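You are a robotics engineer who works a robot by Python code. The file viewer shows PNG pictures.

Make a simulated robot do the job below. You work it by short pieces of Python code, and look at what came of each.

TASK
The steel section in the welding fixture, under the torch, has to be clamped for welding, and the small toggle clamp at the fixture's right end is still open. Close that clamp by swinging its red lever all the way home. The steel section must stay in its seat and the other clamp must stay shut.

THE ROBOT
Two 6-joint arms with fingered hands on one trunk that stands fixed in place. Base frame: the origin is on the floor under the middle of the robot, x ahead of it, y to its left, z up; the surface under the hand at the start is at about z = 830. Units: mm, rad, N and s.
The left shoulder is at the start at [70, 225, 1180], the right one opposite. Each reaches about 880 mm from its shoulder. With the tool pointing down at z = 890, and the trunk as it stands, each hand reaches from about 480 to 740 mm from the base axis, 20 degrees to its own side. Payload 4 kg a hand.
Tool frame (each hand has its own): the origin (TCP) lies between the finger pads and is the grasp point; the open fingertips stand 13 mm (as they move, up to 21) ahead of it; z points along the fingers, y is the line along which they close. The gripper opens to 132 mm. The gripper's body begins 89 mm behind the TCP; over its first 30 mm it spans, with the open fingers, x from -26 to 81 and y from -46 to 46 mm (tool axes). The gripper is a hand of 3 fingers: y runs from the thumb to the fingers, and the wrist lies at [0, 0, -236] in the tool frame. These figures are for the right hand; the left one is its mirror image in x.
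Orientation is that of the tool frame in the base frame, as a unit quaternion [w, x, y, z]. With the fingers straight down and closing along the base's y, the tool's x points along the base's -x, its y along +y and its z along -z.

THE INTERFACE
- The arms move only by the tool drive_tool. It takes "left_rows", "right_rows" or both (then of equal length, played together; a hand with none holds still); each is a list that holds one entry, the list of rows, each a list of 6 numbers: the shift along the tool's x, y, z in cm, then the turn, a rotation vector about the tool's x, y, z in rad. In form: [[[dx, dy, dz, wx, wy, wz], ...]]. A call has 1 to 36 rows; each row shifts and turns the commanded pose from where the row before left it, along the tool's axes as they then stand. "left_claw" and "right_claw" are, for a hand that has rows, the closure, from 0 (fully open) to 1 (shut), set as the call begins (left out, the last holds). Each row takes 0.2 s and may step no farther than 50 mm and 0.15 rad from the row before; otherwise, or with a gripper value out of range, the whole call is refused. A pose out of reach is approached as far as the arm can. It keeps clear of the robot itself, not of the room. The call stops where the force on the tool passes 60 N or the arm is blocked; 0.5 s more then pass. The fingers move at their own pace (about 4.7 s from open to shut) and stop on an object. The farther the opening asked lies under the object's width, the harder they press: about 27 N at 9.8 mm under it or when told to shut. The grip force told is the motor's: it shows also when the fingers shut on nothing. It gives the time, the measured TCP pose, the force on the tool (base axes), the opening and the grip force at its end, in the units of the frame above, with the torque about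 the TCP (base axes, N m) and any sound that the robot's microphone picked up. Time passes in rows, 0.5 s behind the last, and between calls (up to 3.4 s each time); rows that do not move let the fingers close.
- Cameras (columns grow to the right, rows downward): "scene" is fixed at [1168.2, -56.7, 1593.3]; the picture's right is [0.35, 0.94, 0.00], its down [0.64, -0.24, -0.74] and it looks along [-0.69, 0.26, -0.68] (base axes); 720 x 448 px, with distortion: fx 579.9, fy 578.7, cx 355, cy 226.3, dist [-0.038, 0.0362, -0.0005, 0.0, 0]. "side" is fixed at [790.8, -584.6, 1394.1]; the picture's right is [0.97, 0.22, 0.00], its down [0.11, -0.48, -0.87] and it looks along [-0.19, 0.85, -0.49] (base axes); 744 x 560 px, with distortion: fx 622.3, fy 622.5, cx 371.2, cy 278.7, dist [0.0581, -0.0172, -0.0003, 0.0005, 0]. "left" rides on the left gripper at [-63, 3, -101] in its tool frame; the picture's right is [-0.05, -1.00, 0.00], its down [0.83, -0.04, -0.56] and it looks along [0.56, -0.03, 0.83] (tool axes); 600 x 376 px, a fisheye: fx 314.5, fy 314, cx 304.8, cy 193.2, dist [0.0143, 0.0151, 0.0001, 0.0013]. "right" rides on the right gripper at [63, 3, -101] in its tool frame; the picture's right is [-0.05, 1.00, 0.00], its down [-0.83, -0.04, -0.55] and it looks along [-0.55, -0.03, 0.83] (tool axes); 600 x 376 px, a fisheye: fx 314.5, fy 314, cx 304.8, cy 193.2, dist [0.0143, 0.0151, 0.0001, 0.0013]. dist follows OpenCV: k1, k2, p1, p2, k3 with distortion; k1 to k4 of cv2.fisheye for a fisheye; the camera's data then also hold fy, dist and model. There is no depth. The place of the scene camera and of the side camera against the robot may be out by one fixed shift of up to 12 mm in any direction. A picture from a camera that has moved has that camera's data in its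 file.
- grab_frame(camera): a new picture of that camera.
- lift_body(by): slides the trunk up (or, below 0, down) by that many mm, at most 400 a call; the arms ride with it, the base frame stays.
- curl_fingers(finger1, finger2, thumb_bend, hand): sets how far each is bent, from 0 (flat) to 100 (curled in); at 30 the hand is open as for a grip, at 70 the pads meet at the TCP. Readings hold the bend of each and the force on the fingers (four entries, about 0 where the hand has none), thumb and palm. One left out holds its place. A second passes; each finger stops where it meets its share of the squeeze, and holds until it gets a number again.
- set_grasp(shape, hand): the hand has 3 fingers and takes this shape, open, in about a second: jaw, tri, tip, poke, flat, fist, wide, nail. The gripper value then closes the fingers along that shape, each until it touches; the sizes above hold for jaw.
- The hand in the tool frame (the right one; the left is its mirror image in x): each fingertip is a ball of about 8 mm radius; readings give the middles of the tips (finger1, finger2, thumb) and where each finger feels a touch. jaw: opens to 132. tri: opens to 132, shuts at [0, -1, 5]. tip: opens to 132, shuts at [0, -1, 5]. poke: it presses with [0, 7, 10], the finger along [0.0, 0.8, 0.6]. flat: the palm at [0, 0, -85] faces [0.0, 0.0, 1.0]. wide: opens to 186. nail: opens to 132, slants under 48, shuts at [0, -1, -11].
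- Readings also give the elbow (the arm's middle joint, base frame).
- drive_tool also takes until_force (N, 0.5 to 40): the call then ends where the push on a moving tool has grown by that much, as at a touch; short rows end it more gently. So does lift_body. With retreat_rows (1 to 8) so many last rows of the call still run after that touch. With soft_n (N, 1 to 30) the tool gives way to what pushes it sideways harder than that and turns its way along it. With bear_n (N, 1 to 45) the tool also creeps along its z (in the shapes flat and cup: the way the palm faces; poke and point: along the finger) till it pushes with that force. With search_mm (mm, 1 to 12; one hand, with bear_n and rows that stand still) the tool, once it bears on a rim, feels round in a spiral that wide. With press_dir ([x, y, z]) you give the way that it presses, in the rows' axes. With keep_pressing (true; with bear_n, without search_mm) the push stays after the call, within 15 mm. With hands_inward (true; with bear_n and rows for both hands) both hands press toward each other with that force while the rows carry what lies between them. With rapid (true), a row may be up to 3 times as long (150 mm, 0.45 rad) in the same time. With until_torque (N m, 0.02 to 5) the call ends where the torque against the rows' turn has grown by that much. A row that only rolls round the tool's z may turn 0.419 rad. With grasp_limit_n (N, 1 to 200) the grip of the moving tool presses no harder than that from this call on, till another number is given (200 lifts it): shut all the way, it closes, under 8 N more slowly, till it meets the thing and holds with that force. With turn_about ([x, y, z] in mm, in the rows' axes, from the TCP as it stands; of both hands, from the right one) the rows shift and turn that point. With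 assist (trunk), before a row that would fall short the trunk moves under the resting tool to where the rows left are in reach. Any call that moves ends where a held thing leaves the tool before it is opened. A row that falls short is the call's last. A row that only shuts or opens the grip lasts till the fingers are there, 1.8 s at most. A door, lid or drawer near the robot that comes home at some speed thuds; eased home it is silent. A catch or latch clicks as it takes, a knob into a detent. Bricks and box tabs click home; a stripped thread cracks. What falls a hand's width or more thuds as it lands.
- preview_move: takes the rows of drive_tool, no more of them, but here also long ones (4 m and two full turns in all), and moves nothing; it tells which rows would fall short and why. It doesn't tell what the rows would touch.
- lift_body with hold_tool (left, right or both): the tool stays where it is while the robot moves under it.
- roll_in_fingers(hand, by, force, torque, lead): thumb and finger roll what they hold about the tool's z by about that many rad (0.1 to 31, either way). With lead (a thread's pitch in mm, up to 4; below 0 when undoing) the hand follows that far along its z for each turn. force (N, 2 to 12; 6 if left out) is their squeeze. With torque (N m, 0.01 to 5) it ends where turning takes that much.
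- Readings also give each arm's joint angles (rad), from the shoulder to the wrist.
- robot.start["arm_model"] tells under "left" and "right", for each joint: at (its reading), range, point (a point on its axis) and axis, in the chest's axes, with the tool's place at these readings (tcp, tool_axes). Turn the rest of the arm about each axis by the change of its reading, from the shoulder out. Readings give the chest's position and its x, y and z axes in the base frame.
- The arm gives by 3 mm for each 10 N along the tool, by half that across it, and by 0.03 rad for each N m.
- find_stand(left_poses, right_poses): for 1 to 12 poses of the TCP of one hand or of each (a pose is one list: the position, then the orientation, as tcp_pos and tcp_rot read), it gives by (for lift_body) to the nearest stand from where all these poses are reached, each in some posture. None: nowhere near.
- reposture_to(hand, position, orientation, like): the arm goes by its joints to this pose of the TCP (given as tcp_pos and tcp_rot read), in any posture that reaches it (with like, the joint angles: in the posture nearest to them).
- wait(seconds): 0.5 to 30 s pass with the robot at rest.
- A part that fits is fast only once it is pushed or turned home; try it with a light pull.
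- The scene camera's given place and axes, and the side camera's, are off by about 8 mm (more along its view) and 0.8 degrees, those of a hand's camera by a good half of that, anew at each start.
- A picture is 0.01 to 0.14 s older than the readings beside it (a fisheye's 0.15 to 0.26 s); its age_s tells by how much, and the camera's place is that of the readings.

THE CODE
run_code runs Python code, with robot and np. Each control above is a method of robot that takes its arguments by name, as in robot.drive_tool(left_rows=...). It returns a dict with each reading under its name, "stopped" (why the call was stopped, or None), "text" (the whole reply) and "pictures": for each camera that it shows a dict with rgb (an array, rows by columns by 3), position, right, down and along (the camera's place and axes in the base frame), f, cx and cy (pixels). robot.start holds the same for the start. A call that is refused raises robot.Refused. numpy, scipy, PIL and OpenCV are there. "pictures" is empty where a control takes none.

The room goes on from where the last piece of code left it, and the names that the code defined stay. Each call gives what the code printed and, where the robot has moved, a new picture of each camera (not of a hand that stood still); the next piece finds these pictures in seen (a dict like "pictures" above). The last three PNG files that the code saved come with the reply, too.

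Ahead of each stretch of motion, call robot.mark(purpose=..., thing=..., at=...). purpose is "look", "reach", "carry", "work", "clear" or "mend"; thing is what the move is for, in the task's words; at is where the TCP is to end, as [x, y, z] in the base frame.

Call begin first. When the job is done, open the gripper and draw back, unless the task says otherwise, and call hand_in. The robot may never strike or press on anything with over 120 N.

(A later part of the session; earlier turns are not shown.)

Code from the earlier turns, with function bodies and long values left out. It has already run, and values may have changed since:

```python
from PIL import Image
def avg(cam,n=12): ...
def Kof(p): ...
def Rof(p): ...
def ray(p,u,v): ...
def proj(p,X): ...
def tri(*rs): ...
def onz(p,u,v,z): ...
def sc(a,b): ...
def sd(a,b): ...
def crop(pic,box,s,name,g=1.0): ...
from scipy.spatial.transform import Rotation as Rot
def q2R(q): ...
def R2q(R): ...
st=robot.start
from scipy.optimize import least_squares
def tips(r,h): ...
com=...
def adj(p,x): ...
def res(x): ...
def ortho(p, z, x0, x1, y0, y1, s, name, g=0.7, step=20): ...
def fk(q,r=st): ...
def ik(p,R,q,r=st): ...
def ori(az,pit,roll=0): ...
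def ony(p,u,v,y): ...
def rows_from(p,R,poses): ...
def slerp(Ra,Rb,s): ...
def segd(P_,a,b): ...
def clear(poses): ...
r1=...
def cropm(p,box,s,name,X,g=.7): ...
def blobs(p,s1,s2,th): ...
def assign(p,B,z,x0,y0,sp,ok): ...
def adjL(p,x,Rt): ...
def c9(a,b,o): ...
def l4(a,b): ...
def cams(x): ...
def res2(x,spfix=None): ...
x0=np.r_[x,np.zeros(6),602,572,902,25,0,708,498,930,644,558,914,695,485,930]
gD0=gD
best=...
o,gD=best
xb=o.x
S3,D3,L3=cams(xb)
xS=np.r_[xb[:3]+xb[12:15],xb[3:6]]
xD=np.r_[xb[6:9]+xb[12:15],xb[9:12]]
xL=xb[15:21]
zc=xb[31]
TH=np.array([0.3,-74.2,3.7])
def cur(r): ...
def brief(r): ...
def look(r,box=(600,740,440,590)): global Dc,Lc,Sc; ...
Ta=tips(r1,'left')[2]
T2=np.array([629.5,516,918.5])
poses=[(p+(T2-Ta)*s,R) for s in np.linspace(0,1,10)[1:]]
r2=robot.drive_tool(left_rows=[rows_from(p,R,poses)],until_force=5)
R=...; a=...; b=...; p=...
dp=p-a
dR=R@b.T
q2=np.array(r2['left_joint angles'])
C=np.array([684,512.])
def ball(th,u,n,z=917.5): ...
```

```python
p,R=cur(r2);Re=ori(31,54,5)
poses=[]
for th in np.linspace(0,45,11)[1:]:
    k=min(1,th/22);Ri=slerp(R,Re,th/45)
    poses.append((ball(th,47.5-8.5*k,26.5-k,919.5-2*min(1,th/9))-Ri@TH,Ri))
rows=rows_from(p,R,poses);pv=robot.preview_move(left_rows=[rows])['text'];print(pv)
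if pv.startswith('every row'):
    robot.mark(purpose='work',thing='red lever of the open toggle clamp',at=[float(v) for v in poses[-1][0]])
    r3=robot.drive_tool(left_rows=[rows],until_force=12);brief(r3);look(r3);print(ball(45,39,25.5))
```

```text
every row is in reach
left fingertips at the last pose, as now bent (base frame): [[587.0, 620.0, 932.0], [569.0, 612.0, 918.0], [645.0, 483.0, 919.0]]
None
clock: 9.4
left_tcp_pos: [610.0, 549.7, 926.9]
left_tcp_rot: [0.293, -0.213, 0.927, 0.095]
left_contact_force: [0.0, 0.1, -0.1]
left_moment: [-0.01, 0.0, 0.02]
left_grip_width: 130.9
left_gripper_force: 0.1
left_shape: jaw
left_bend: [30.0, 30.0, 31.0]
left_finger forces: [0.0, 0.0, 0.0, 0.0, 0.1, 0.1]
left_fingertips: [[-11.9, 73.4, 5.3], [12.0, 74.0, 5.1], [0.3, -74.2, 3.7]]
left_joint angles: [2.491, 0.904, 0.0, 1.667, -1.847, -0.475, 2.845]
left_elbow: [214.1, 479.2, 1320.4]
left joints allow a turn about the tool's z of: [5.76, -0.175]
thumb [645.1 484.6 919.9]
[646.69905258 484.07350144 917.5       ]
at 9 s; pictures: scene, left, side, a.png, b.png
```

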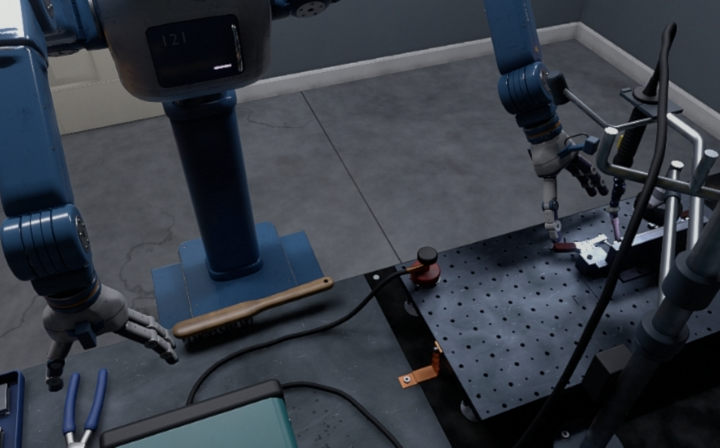

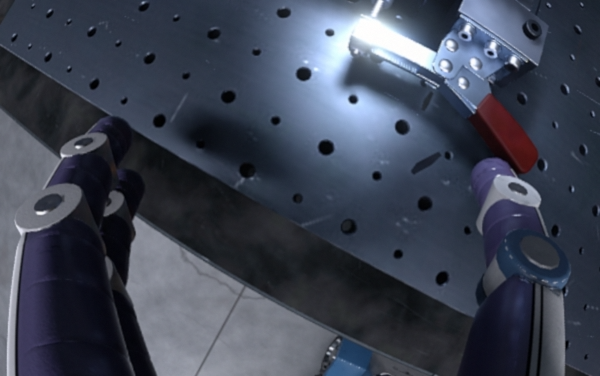

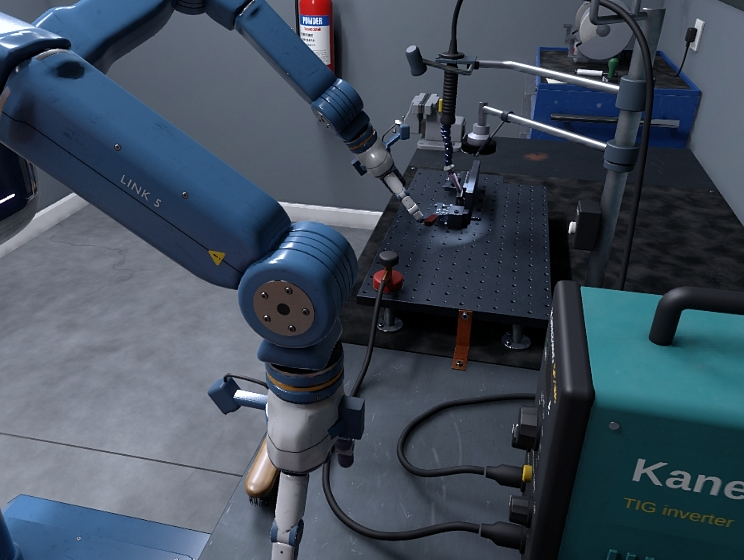

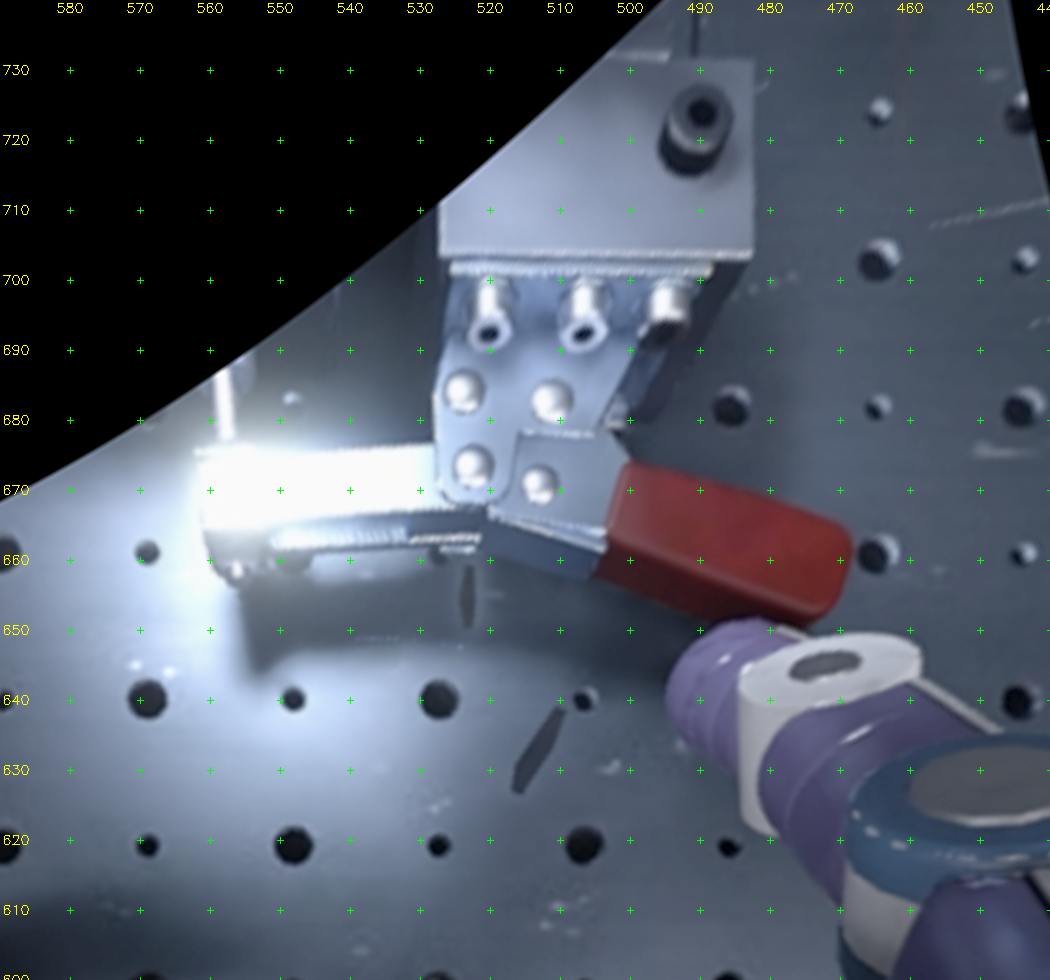

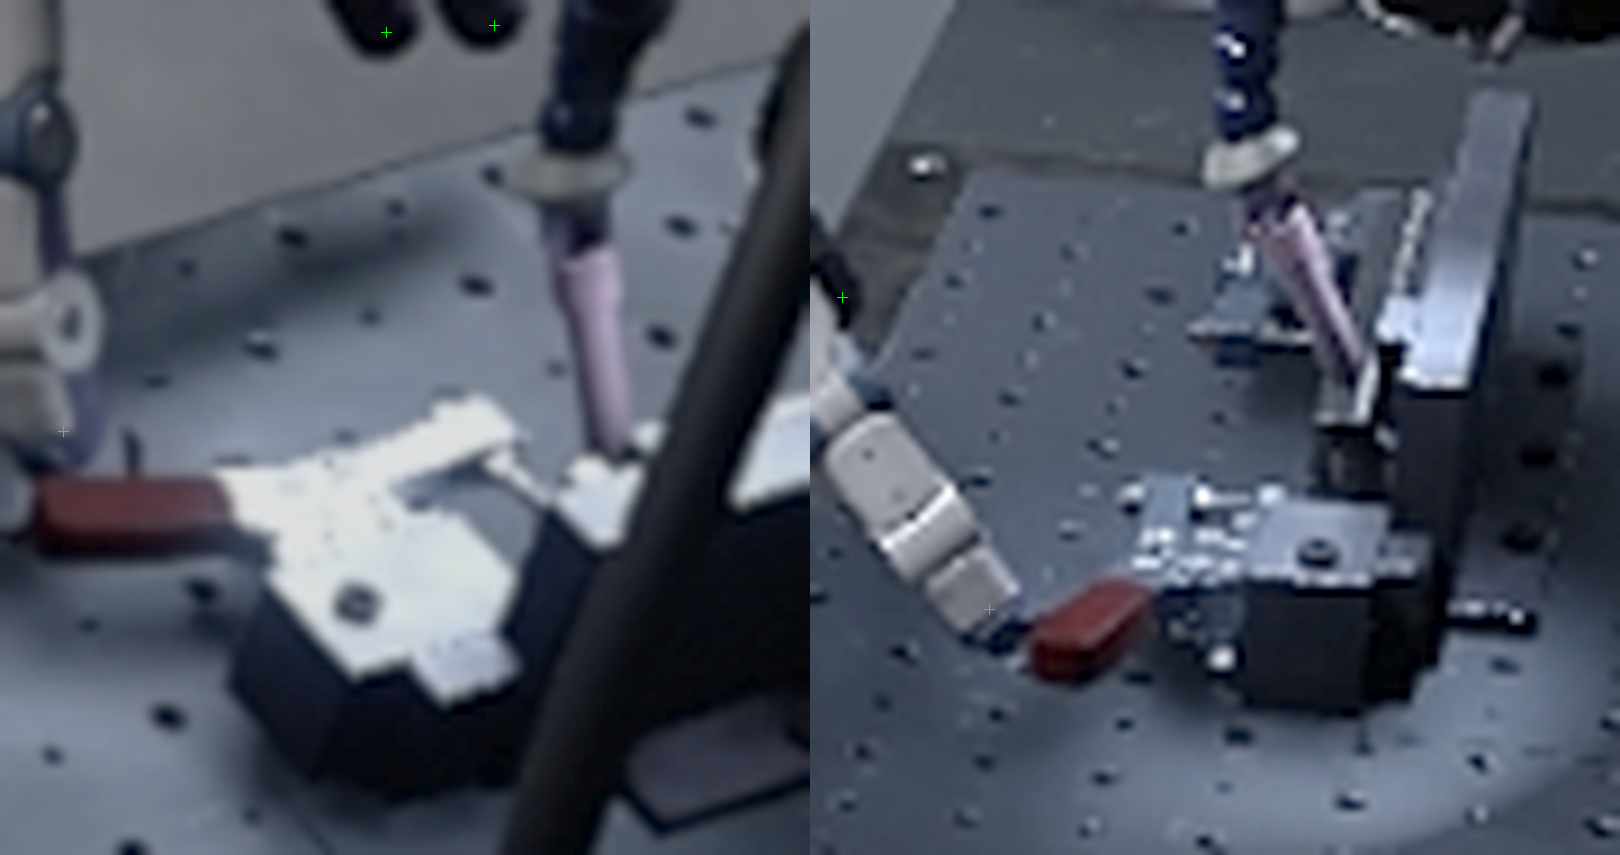

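```python
p,R=cur(r3);Ta=tips(r3,'left')[2]
W=np.array([Ta,[649,481.5,917.2],[654,478.8,916.6],[659,477,916.5],[671,476,916.5]])
sW=np.r_[0,np.cumsum(np.linalg.norm(np.diff(W,axis=0),axis=1))]
poses=[(p+np.array([np.interp(s,sW,W[:,k]) for k in range(3)])-Ta,R) for s in np.linspace(0,sW[-1],17)[1:]]
print(clear(poses))
robot.mark(purpose='work',thing='red lever of the open toggle clamp',at=[float(v) for v in poses[-1][0]])
r4=robot.drive_tool(left_rows=[rows_from(p,R,poses)],until_force=22);brief(r4);look(r4)
```

```text
{'lamp': 87, 'torch': 18, 'neck': 22, 'tplate': 98, 'ground': 194}
stopped in row 16 (left hand): the force on the tool changed by as much as was asked; the commanded pose now lies on the row's line, as far along as the tool got
clock: 13.5
left_tcp_pos: [628.5, 537.2, 921.8]
left_tcp_rot: [0.289, -0.192, 0.934, 0.087]
left_contact_force: [-1.3, -1.0, -0.6]
left_moment: [0.01, 0.06, -0.15]
left_grip_width: 132.0
left_gripper_force: 0.1
left_shape: jaw
left_bend: [30.0, 30.0, 27.0]
left_finger forces: [0.0, 0.0, 0.1, 0.0, 1.9, 0.0]
left_fingertips: [[-11.9, 73.4, 5.3], [12.0, 74.0, 5.1], [0.3, -79.8, 2.5]]
left_touch: [-, -, [-6.5, -82.0, 5.5]]
left_joint angles: [2.41, 0.808, 0.0, 1.6, -1.696, -0.384, 2.754]
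left_elbow: [239.2, 455.9, 1326.6]
left joints allow a turn about the tool's z of: [5.76, -0.175]
heard: click
stopped in row 16 (left hand): the force on the tool changed by as much as was asked; the commanded pose now lies on the row's line, as far along as the tool got
thumb [662.2 465.1 915.5]
at 13 s; pictures: scene, left, side, a.png, b.png
```

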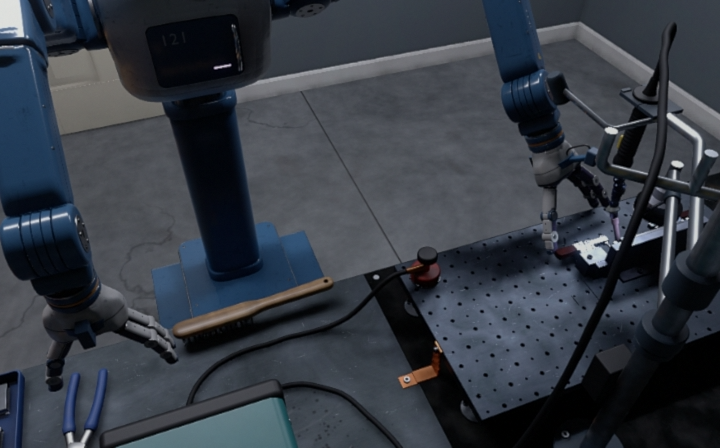

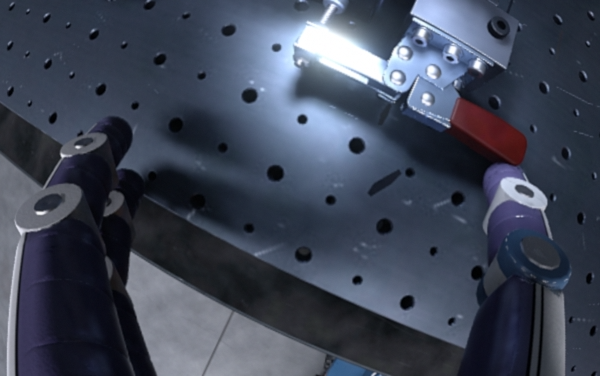

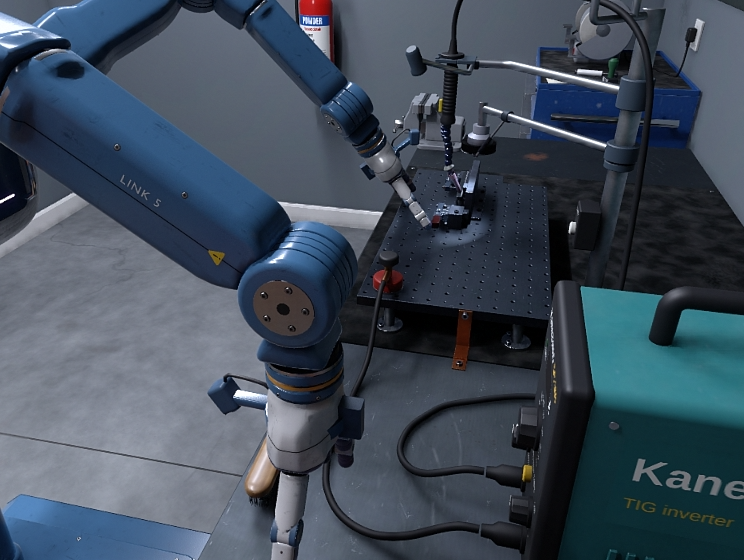

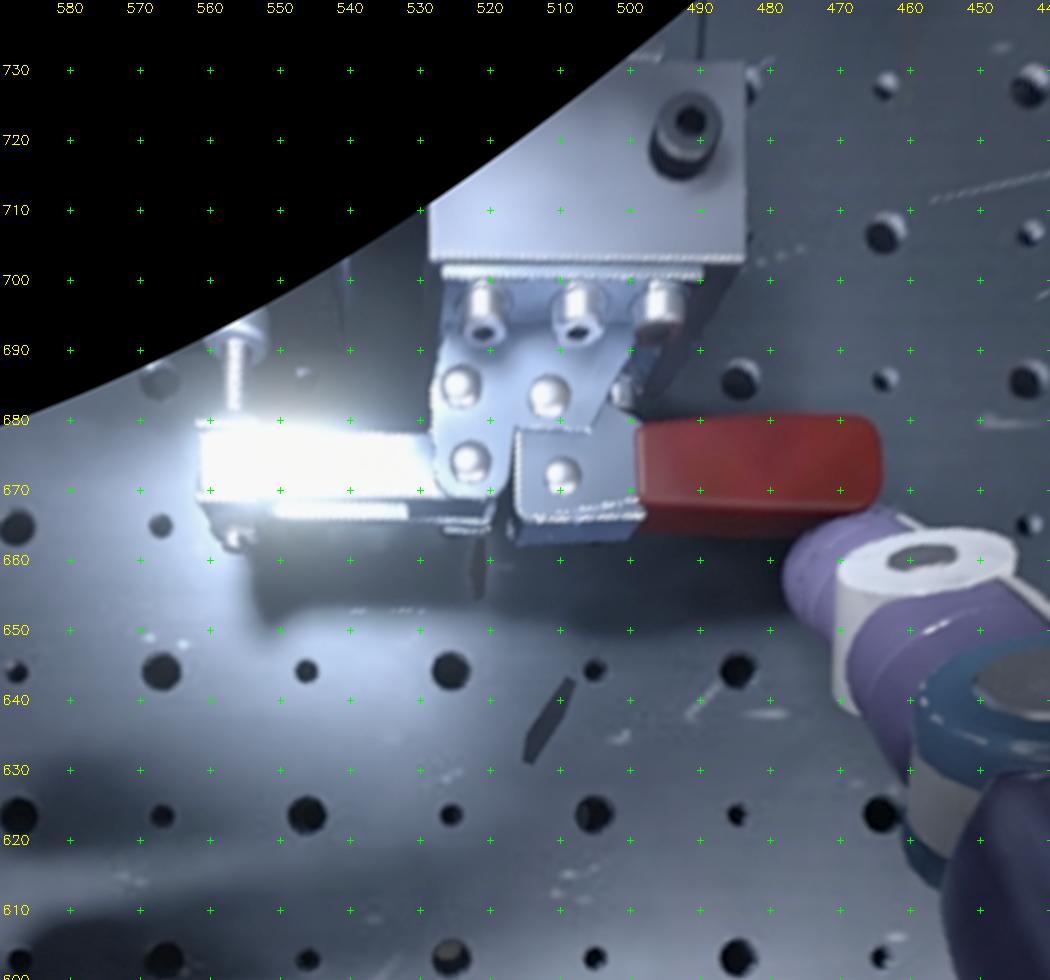

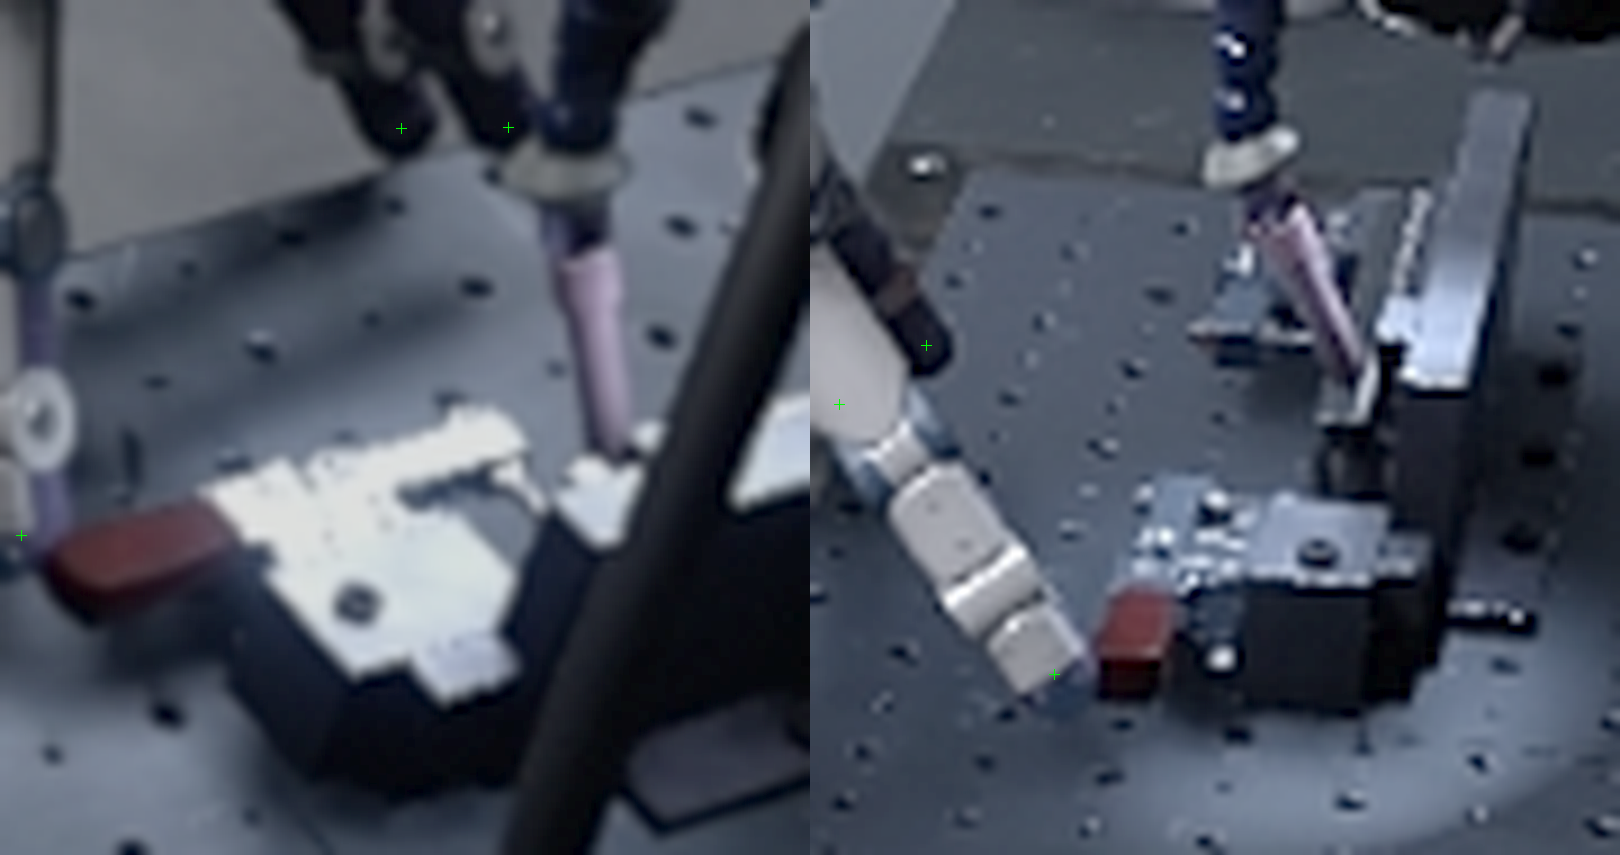

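```python
p,R=cur(r4);pe=np.array([545,512,1000.]);c=p+[-40,-8,20]
poses=[]
for i in range(1,9):
    t=i/8;s=t*t*(3-2*t);poses.append(((1-s)**2*p+2*s*(1-s)*c+s*s*pe,R))
rows=rows_from(p,R,poses);pv=robot.preview_move(left_rows=[rows])['text'];print(pv,clear(poses))
S4,D4=Sc,Dc
if pv.startswith('every row'):
    robot.mark(purpose='clear',thing='red lever of the toggle clamp',at=[float(v) for v in pe])
    r5=robot.drive_tool(left_rows=[rows]);brief(r5)
    S5=adj(avg('scene',10),xS);D5=adj(avg('side',10),xD)
    Image.fromarray(np.vstack([ortho(q,923,610,750,440,780,3,'a.png') for q in (S3,S4,S5)])).save('a.png')
    ims=[]
    for q in (D3,D5): crop(q,(405,140,495,240),8,'b.png',.65);ims.append(np.array(Image.open('b.png')))
    Image.fromarray(np.hstack(ims)).save('b.png')
```

```text
every row is in reach
left fingertips at the last pose, as now bent (base frame): [[526.0, 584.0, 1005.0], [508.0, 577.0, 991.0], [579.0, 440.0, 993.0]] {'lamp': 96, 'torch': 27, 'neck': 31, 'tplate': 87, 'ground': 173}
None
clock: 16.3
left_tcp_pos: [547.3, 511.8, 997.6]
left_tcp_rot: [0.279, -0.204, 0.933, 0.101]
left_contact_force: [0.0, 0.1, -0.6]
left_moment: [-0.01, 0.0, 0.03]
left_grip_width: 132.0
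left_gripper_force: 0.0
left_shape: jaw
left_bend: [30.0, 30.0, 29.0]
left_finger forces: [0.1, 0.1, 0.0, 0.1, 0.0, 0.0]
left_fingertips: [[-11.9, 73.4, 5.3], [12.0, 74.0, 5.1], [0.1, -75.4, 4.2]]
left_joint angles: [2.991, 1.257, 0.0, 1.97, -1.927, -1.0, 2.642]
left_elbow: [113.9, 531.9, 1275.0]
left joints allow a turn about the tool's z of: [5.585, -0.349]
thumb [582.2 445.4 988.5]
at 16 s; pictures: scene, left, side, a.png, b.png
```

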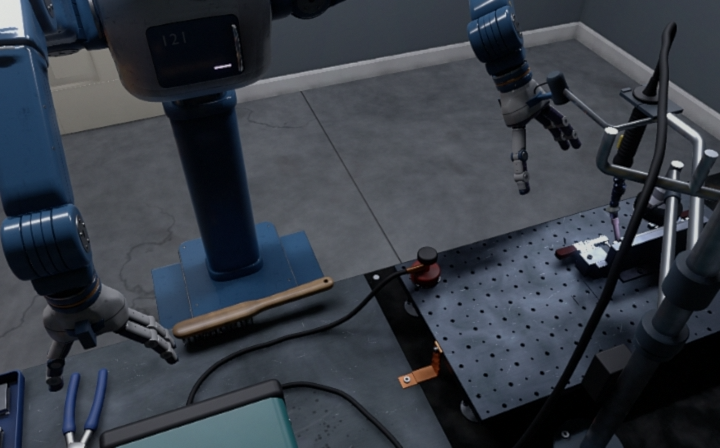

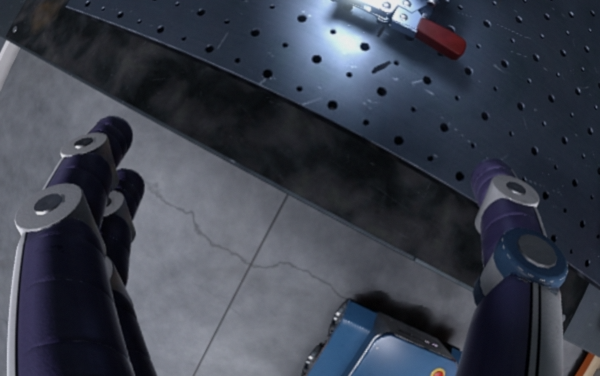

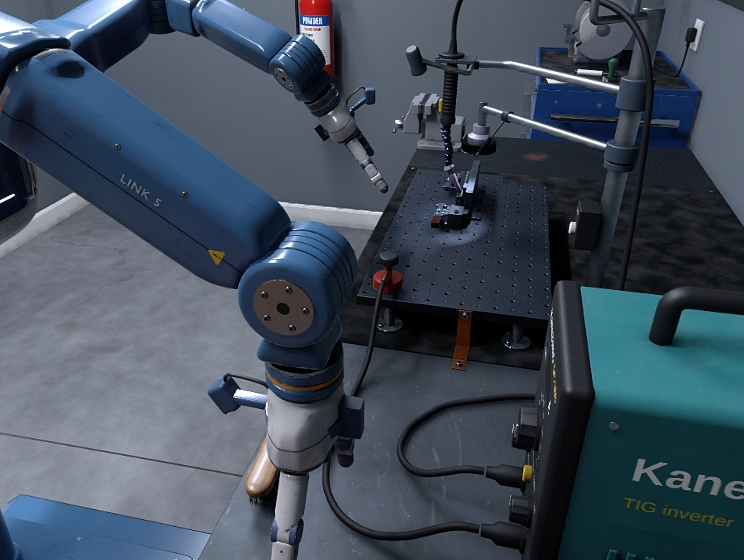

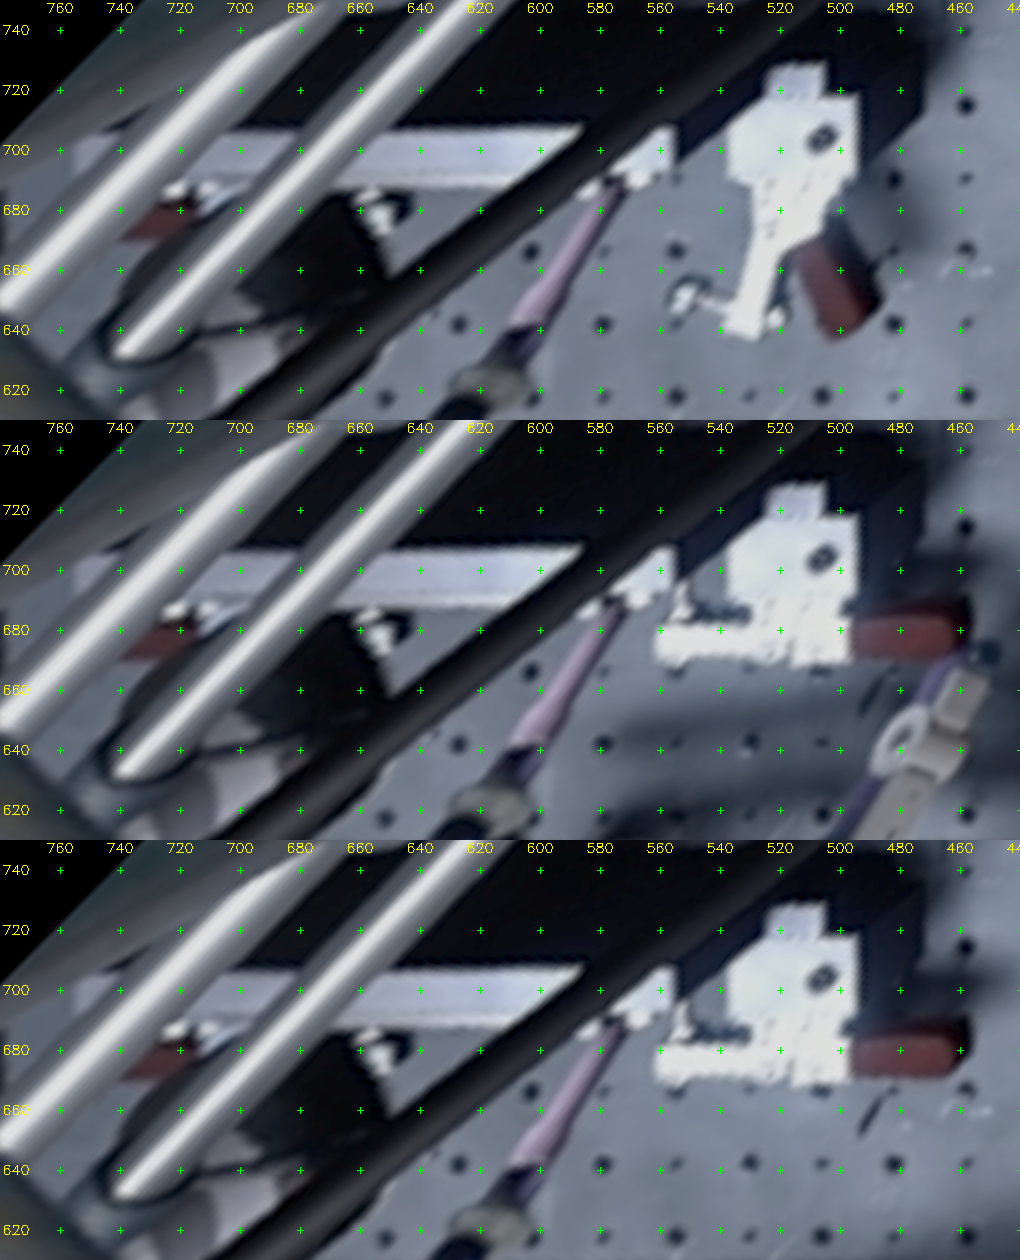

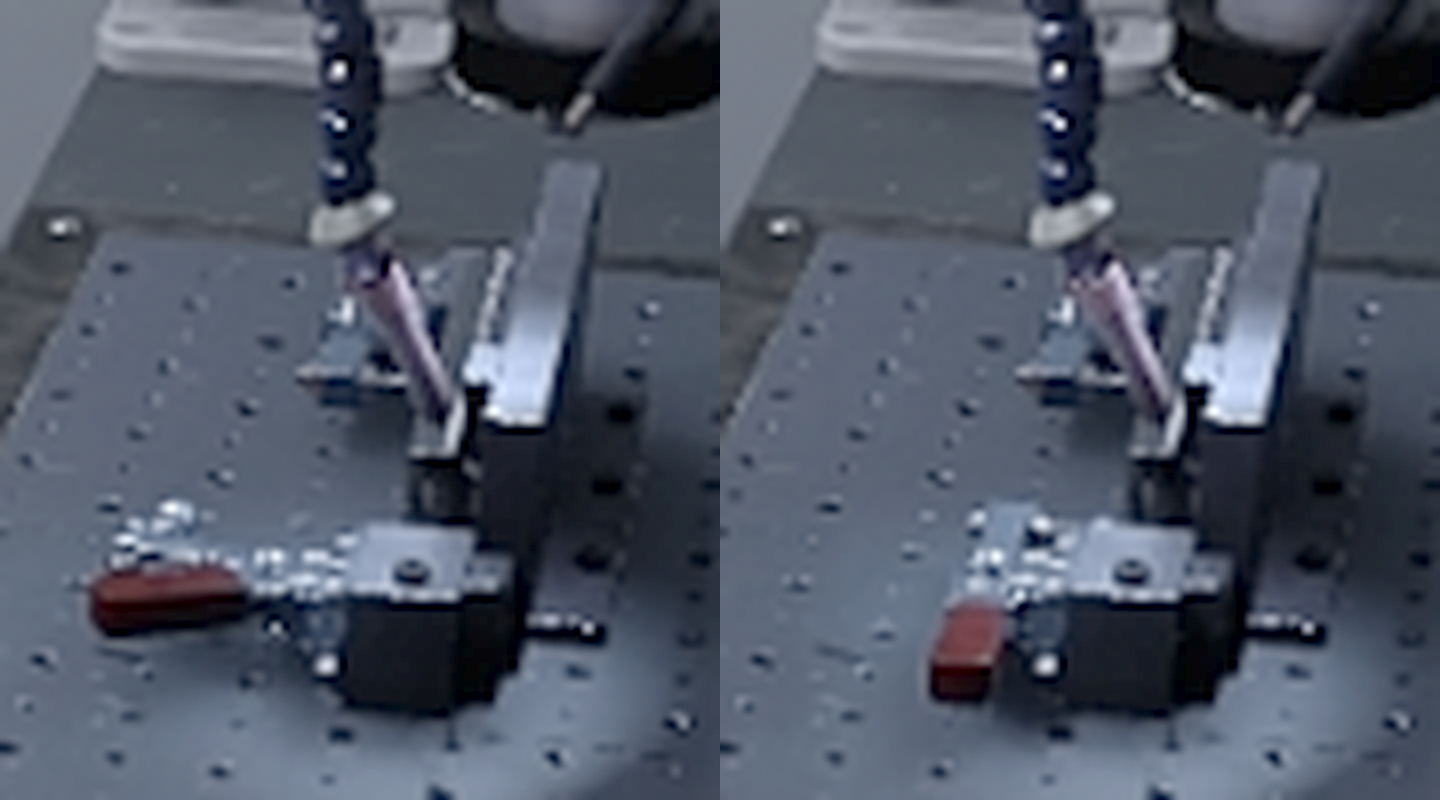

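Request:
hand_in()

```text
Handed in.
```

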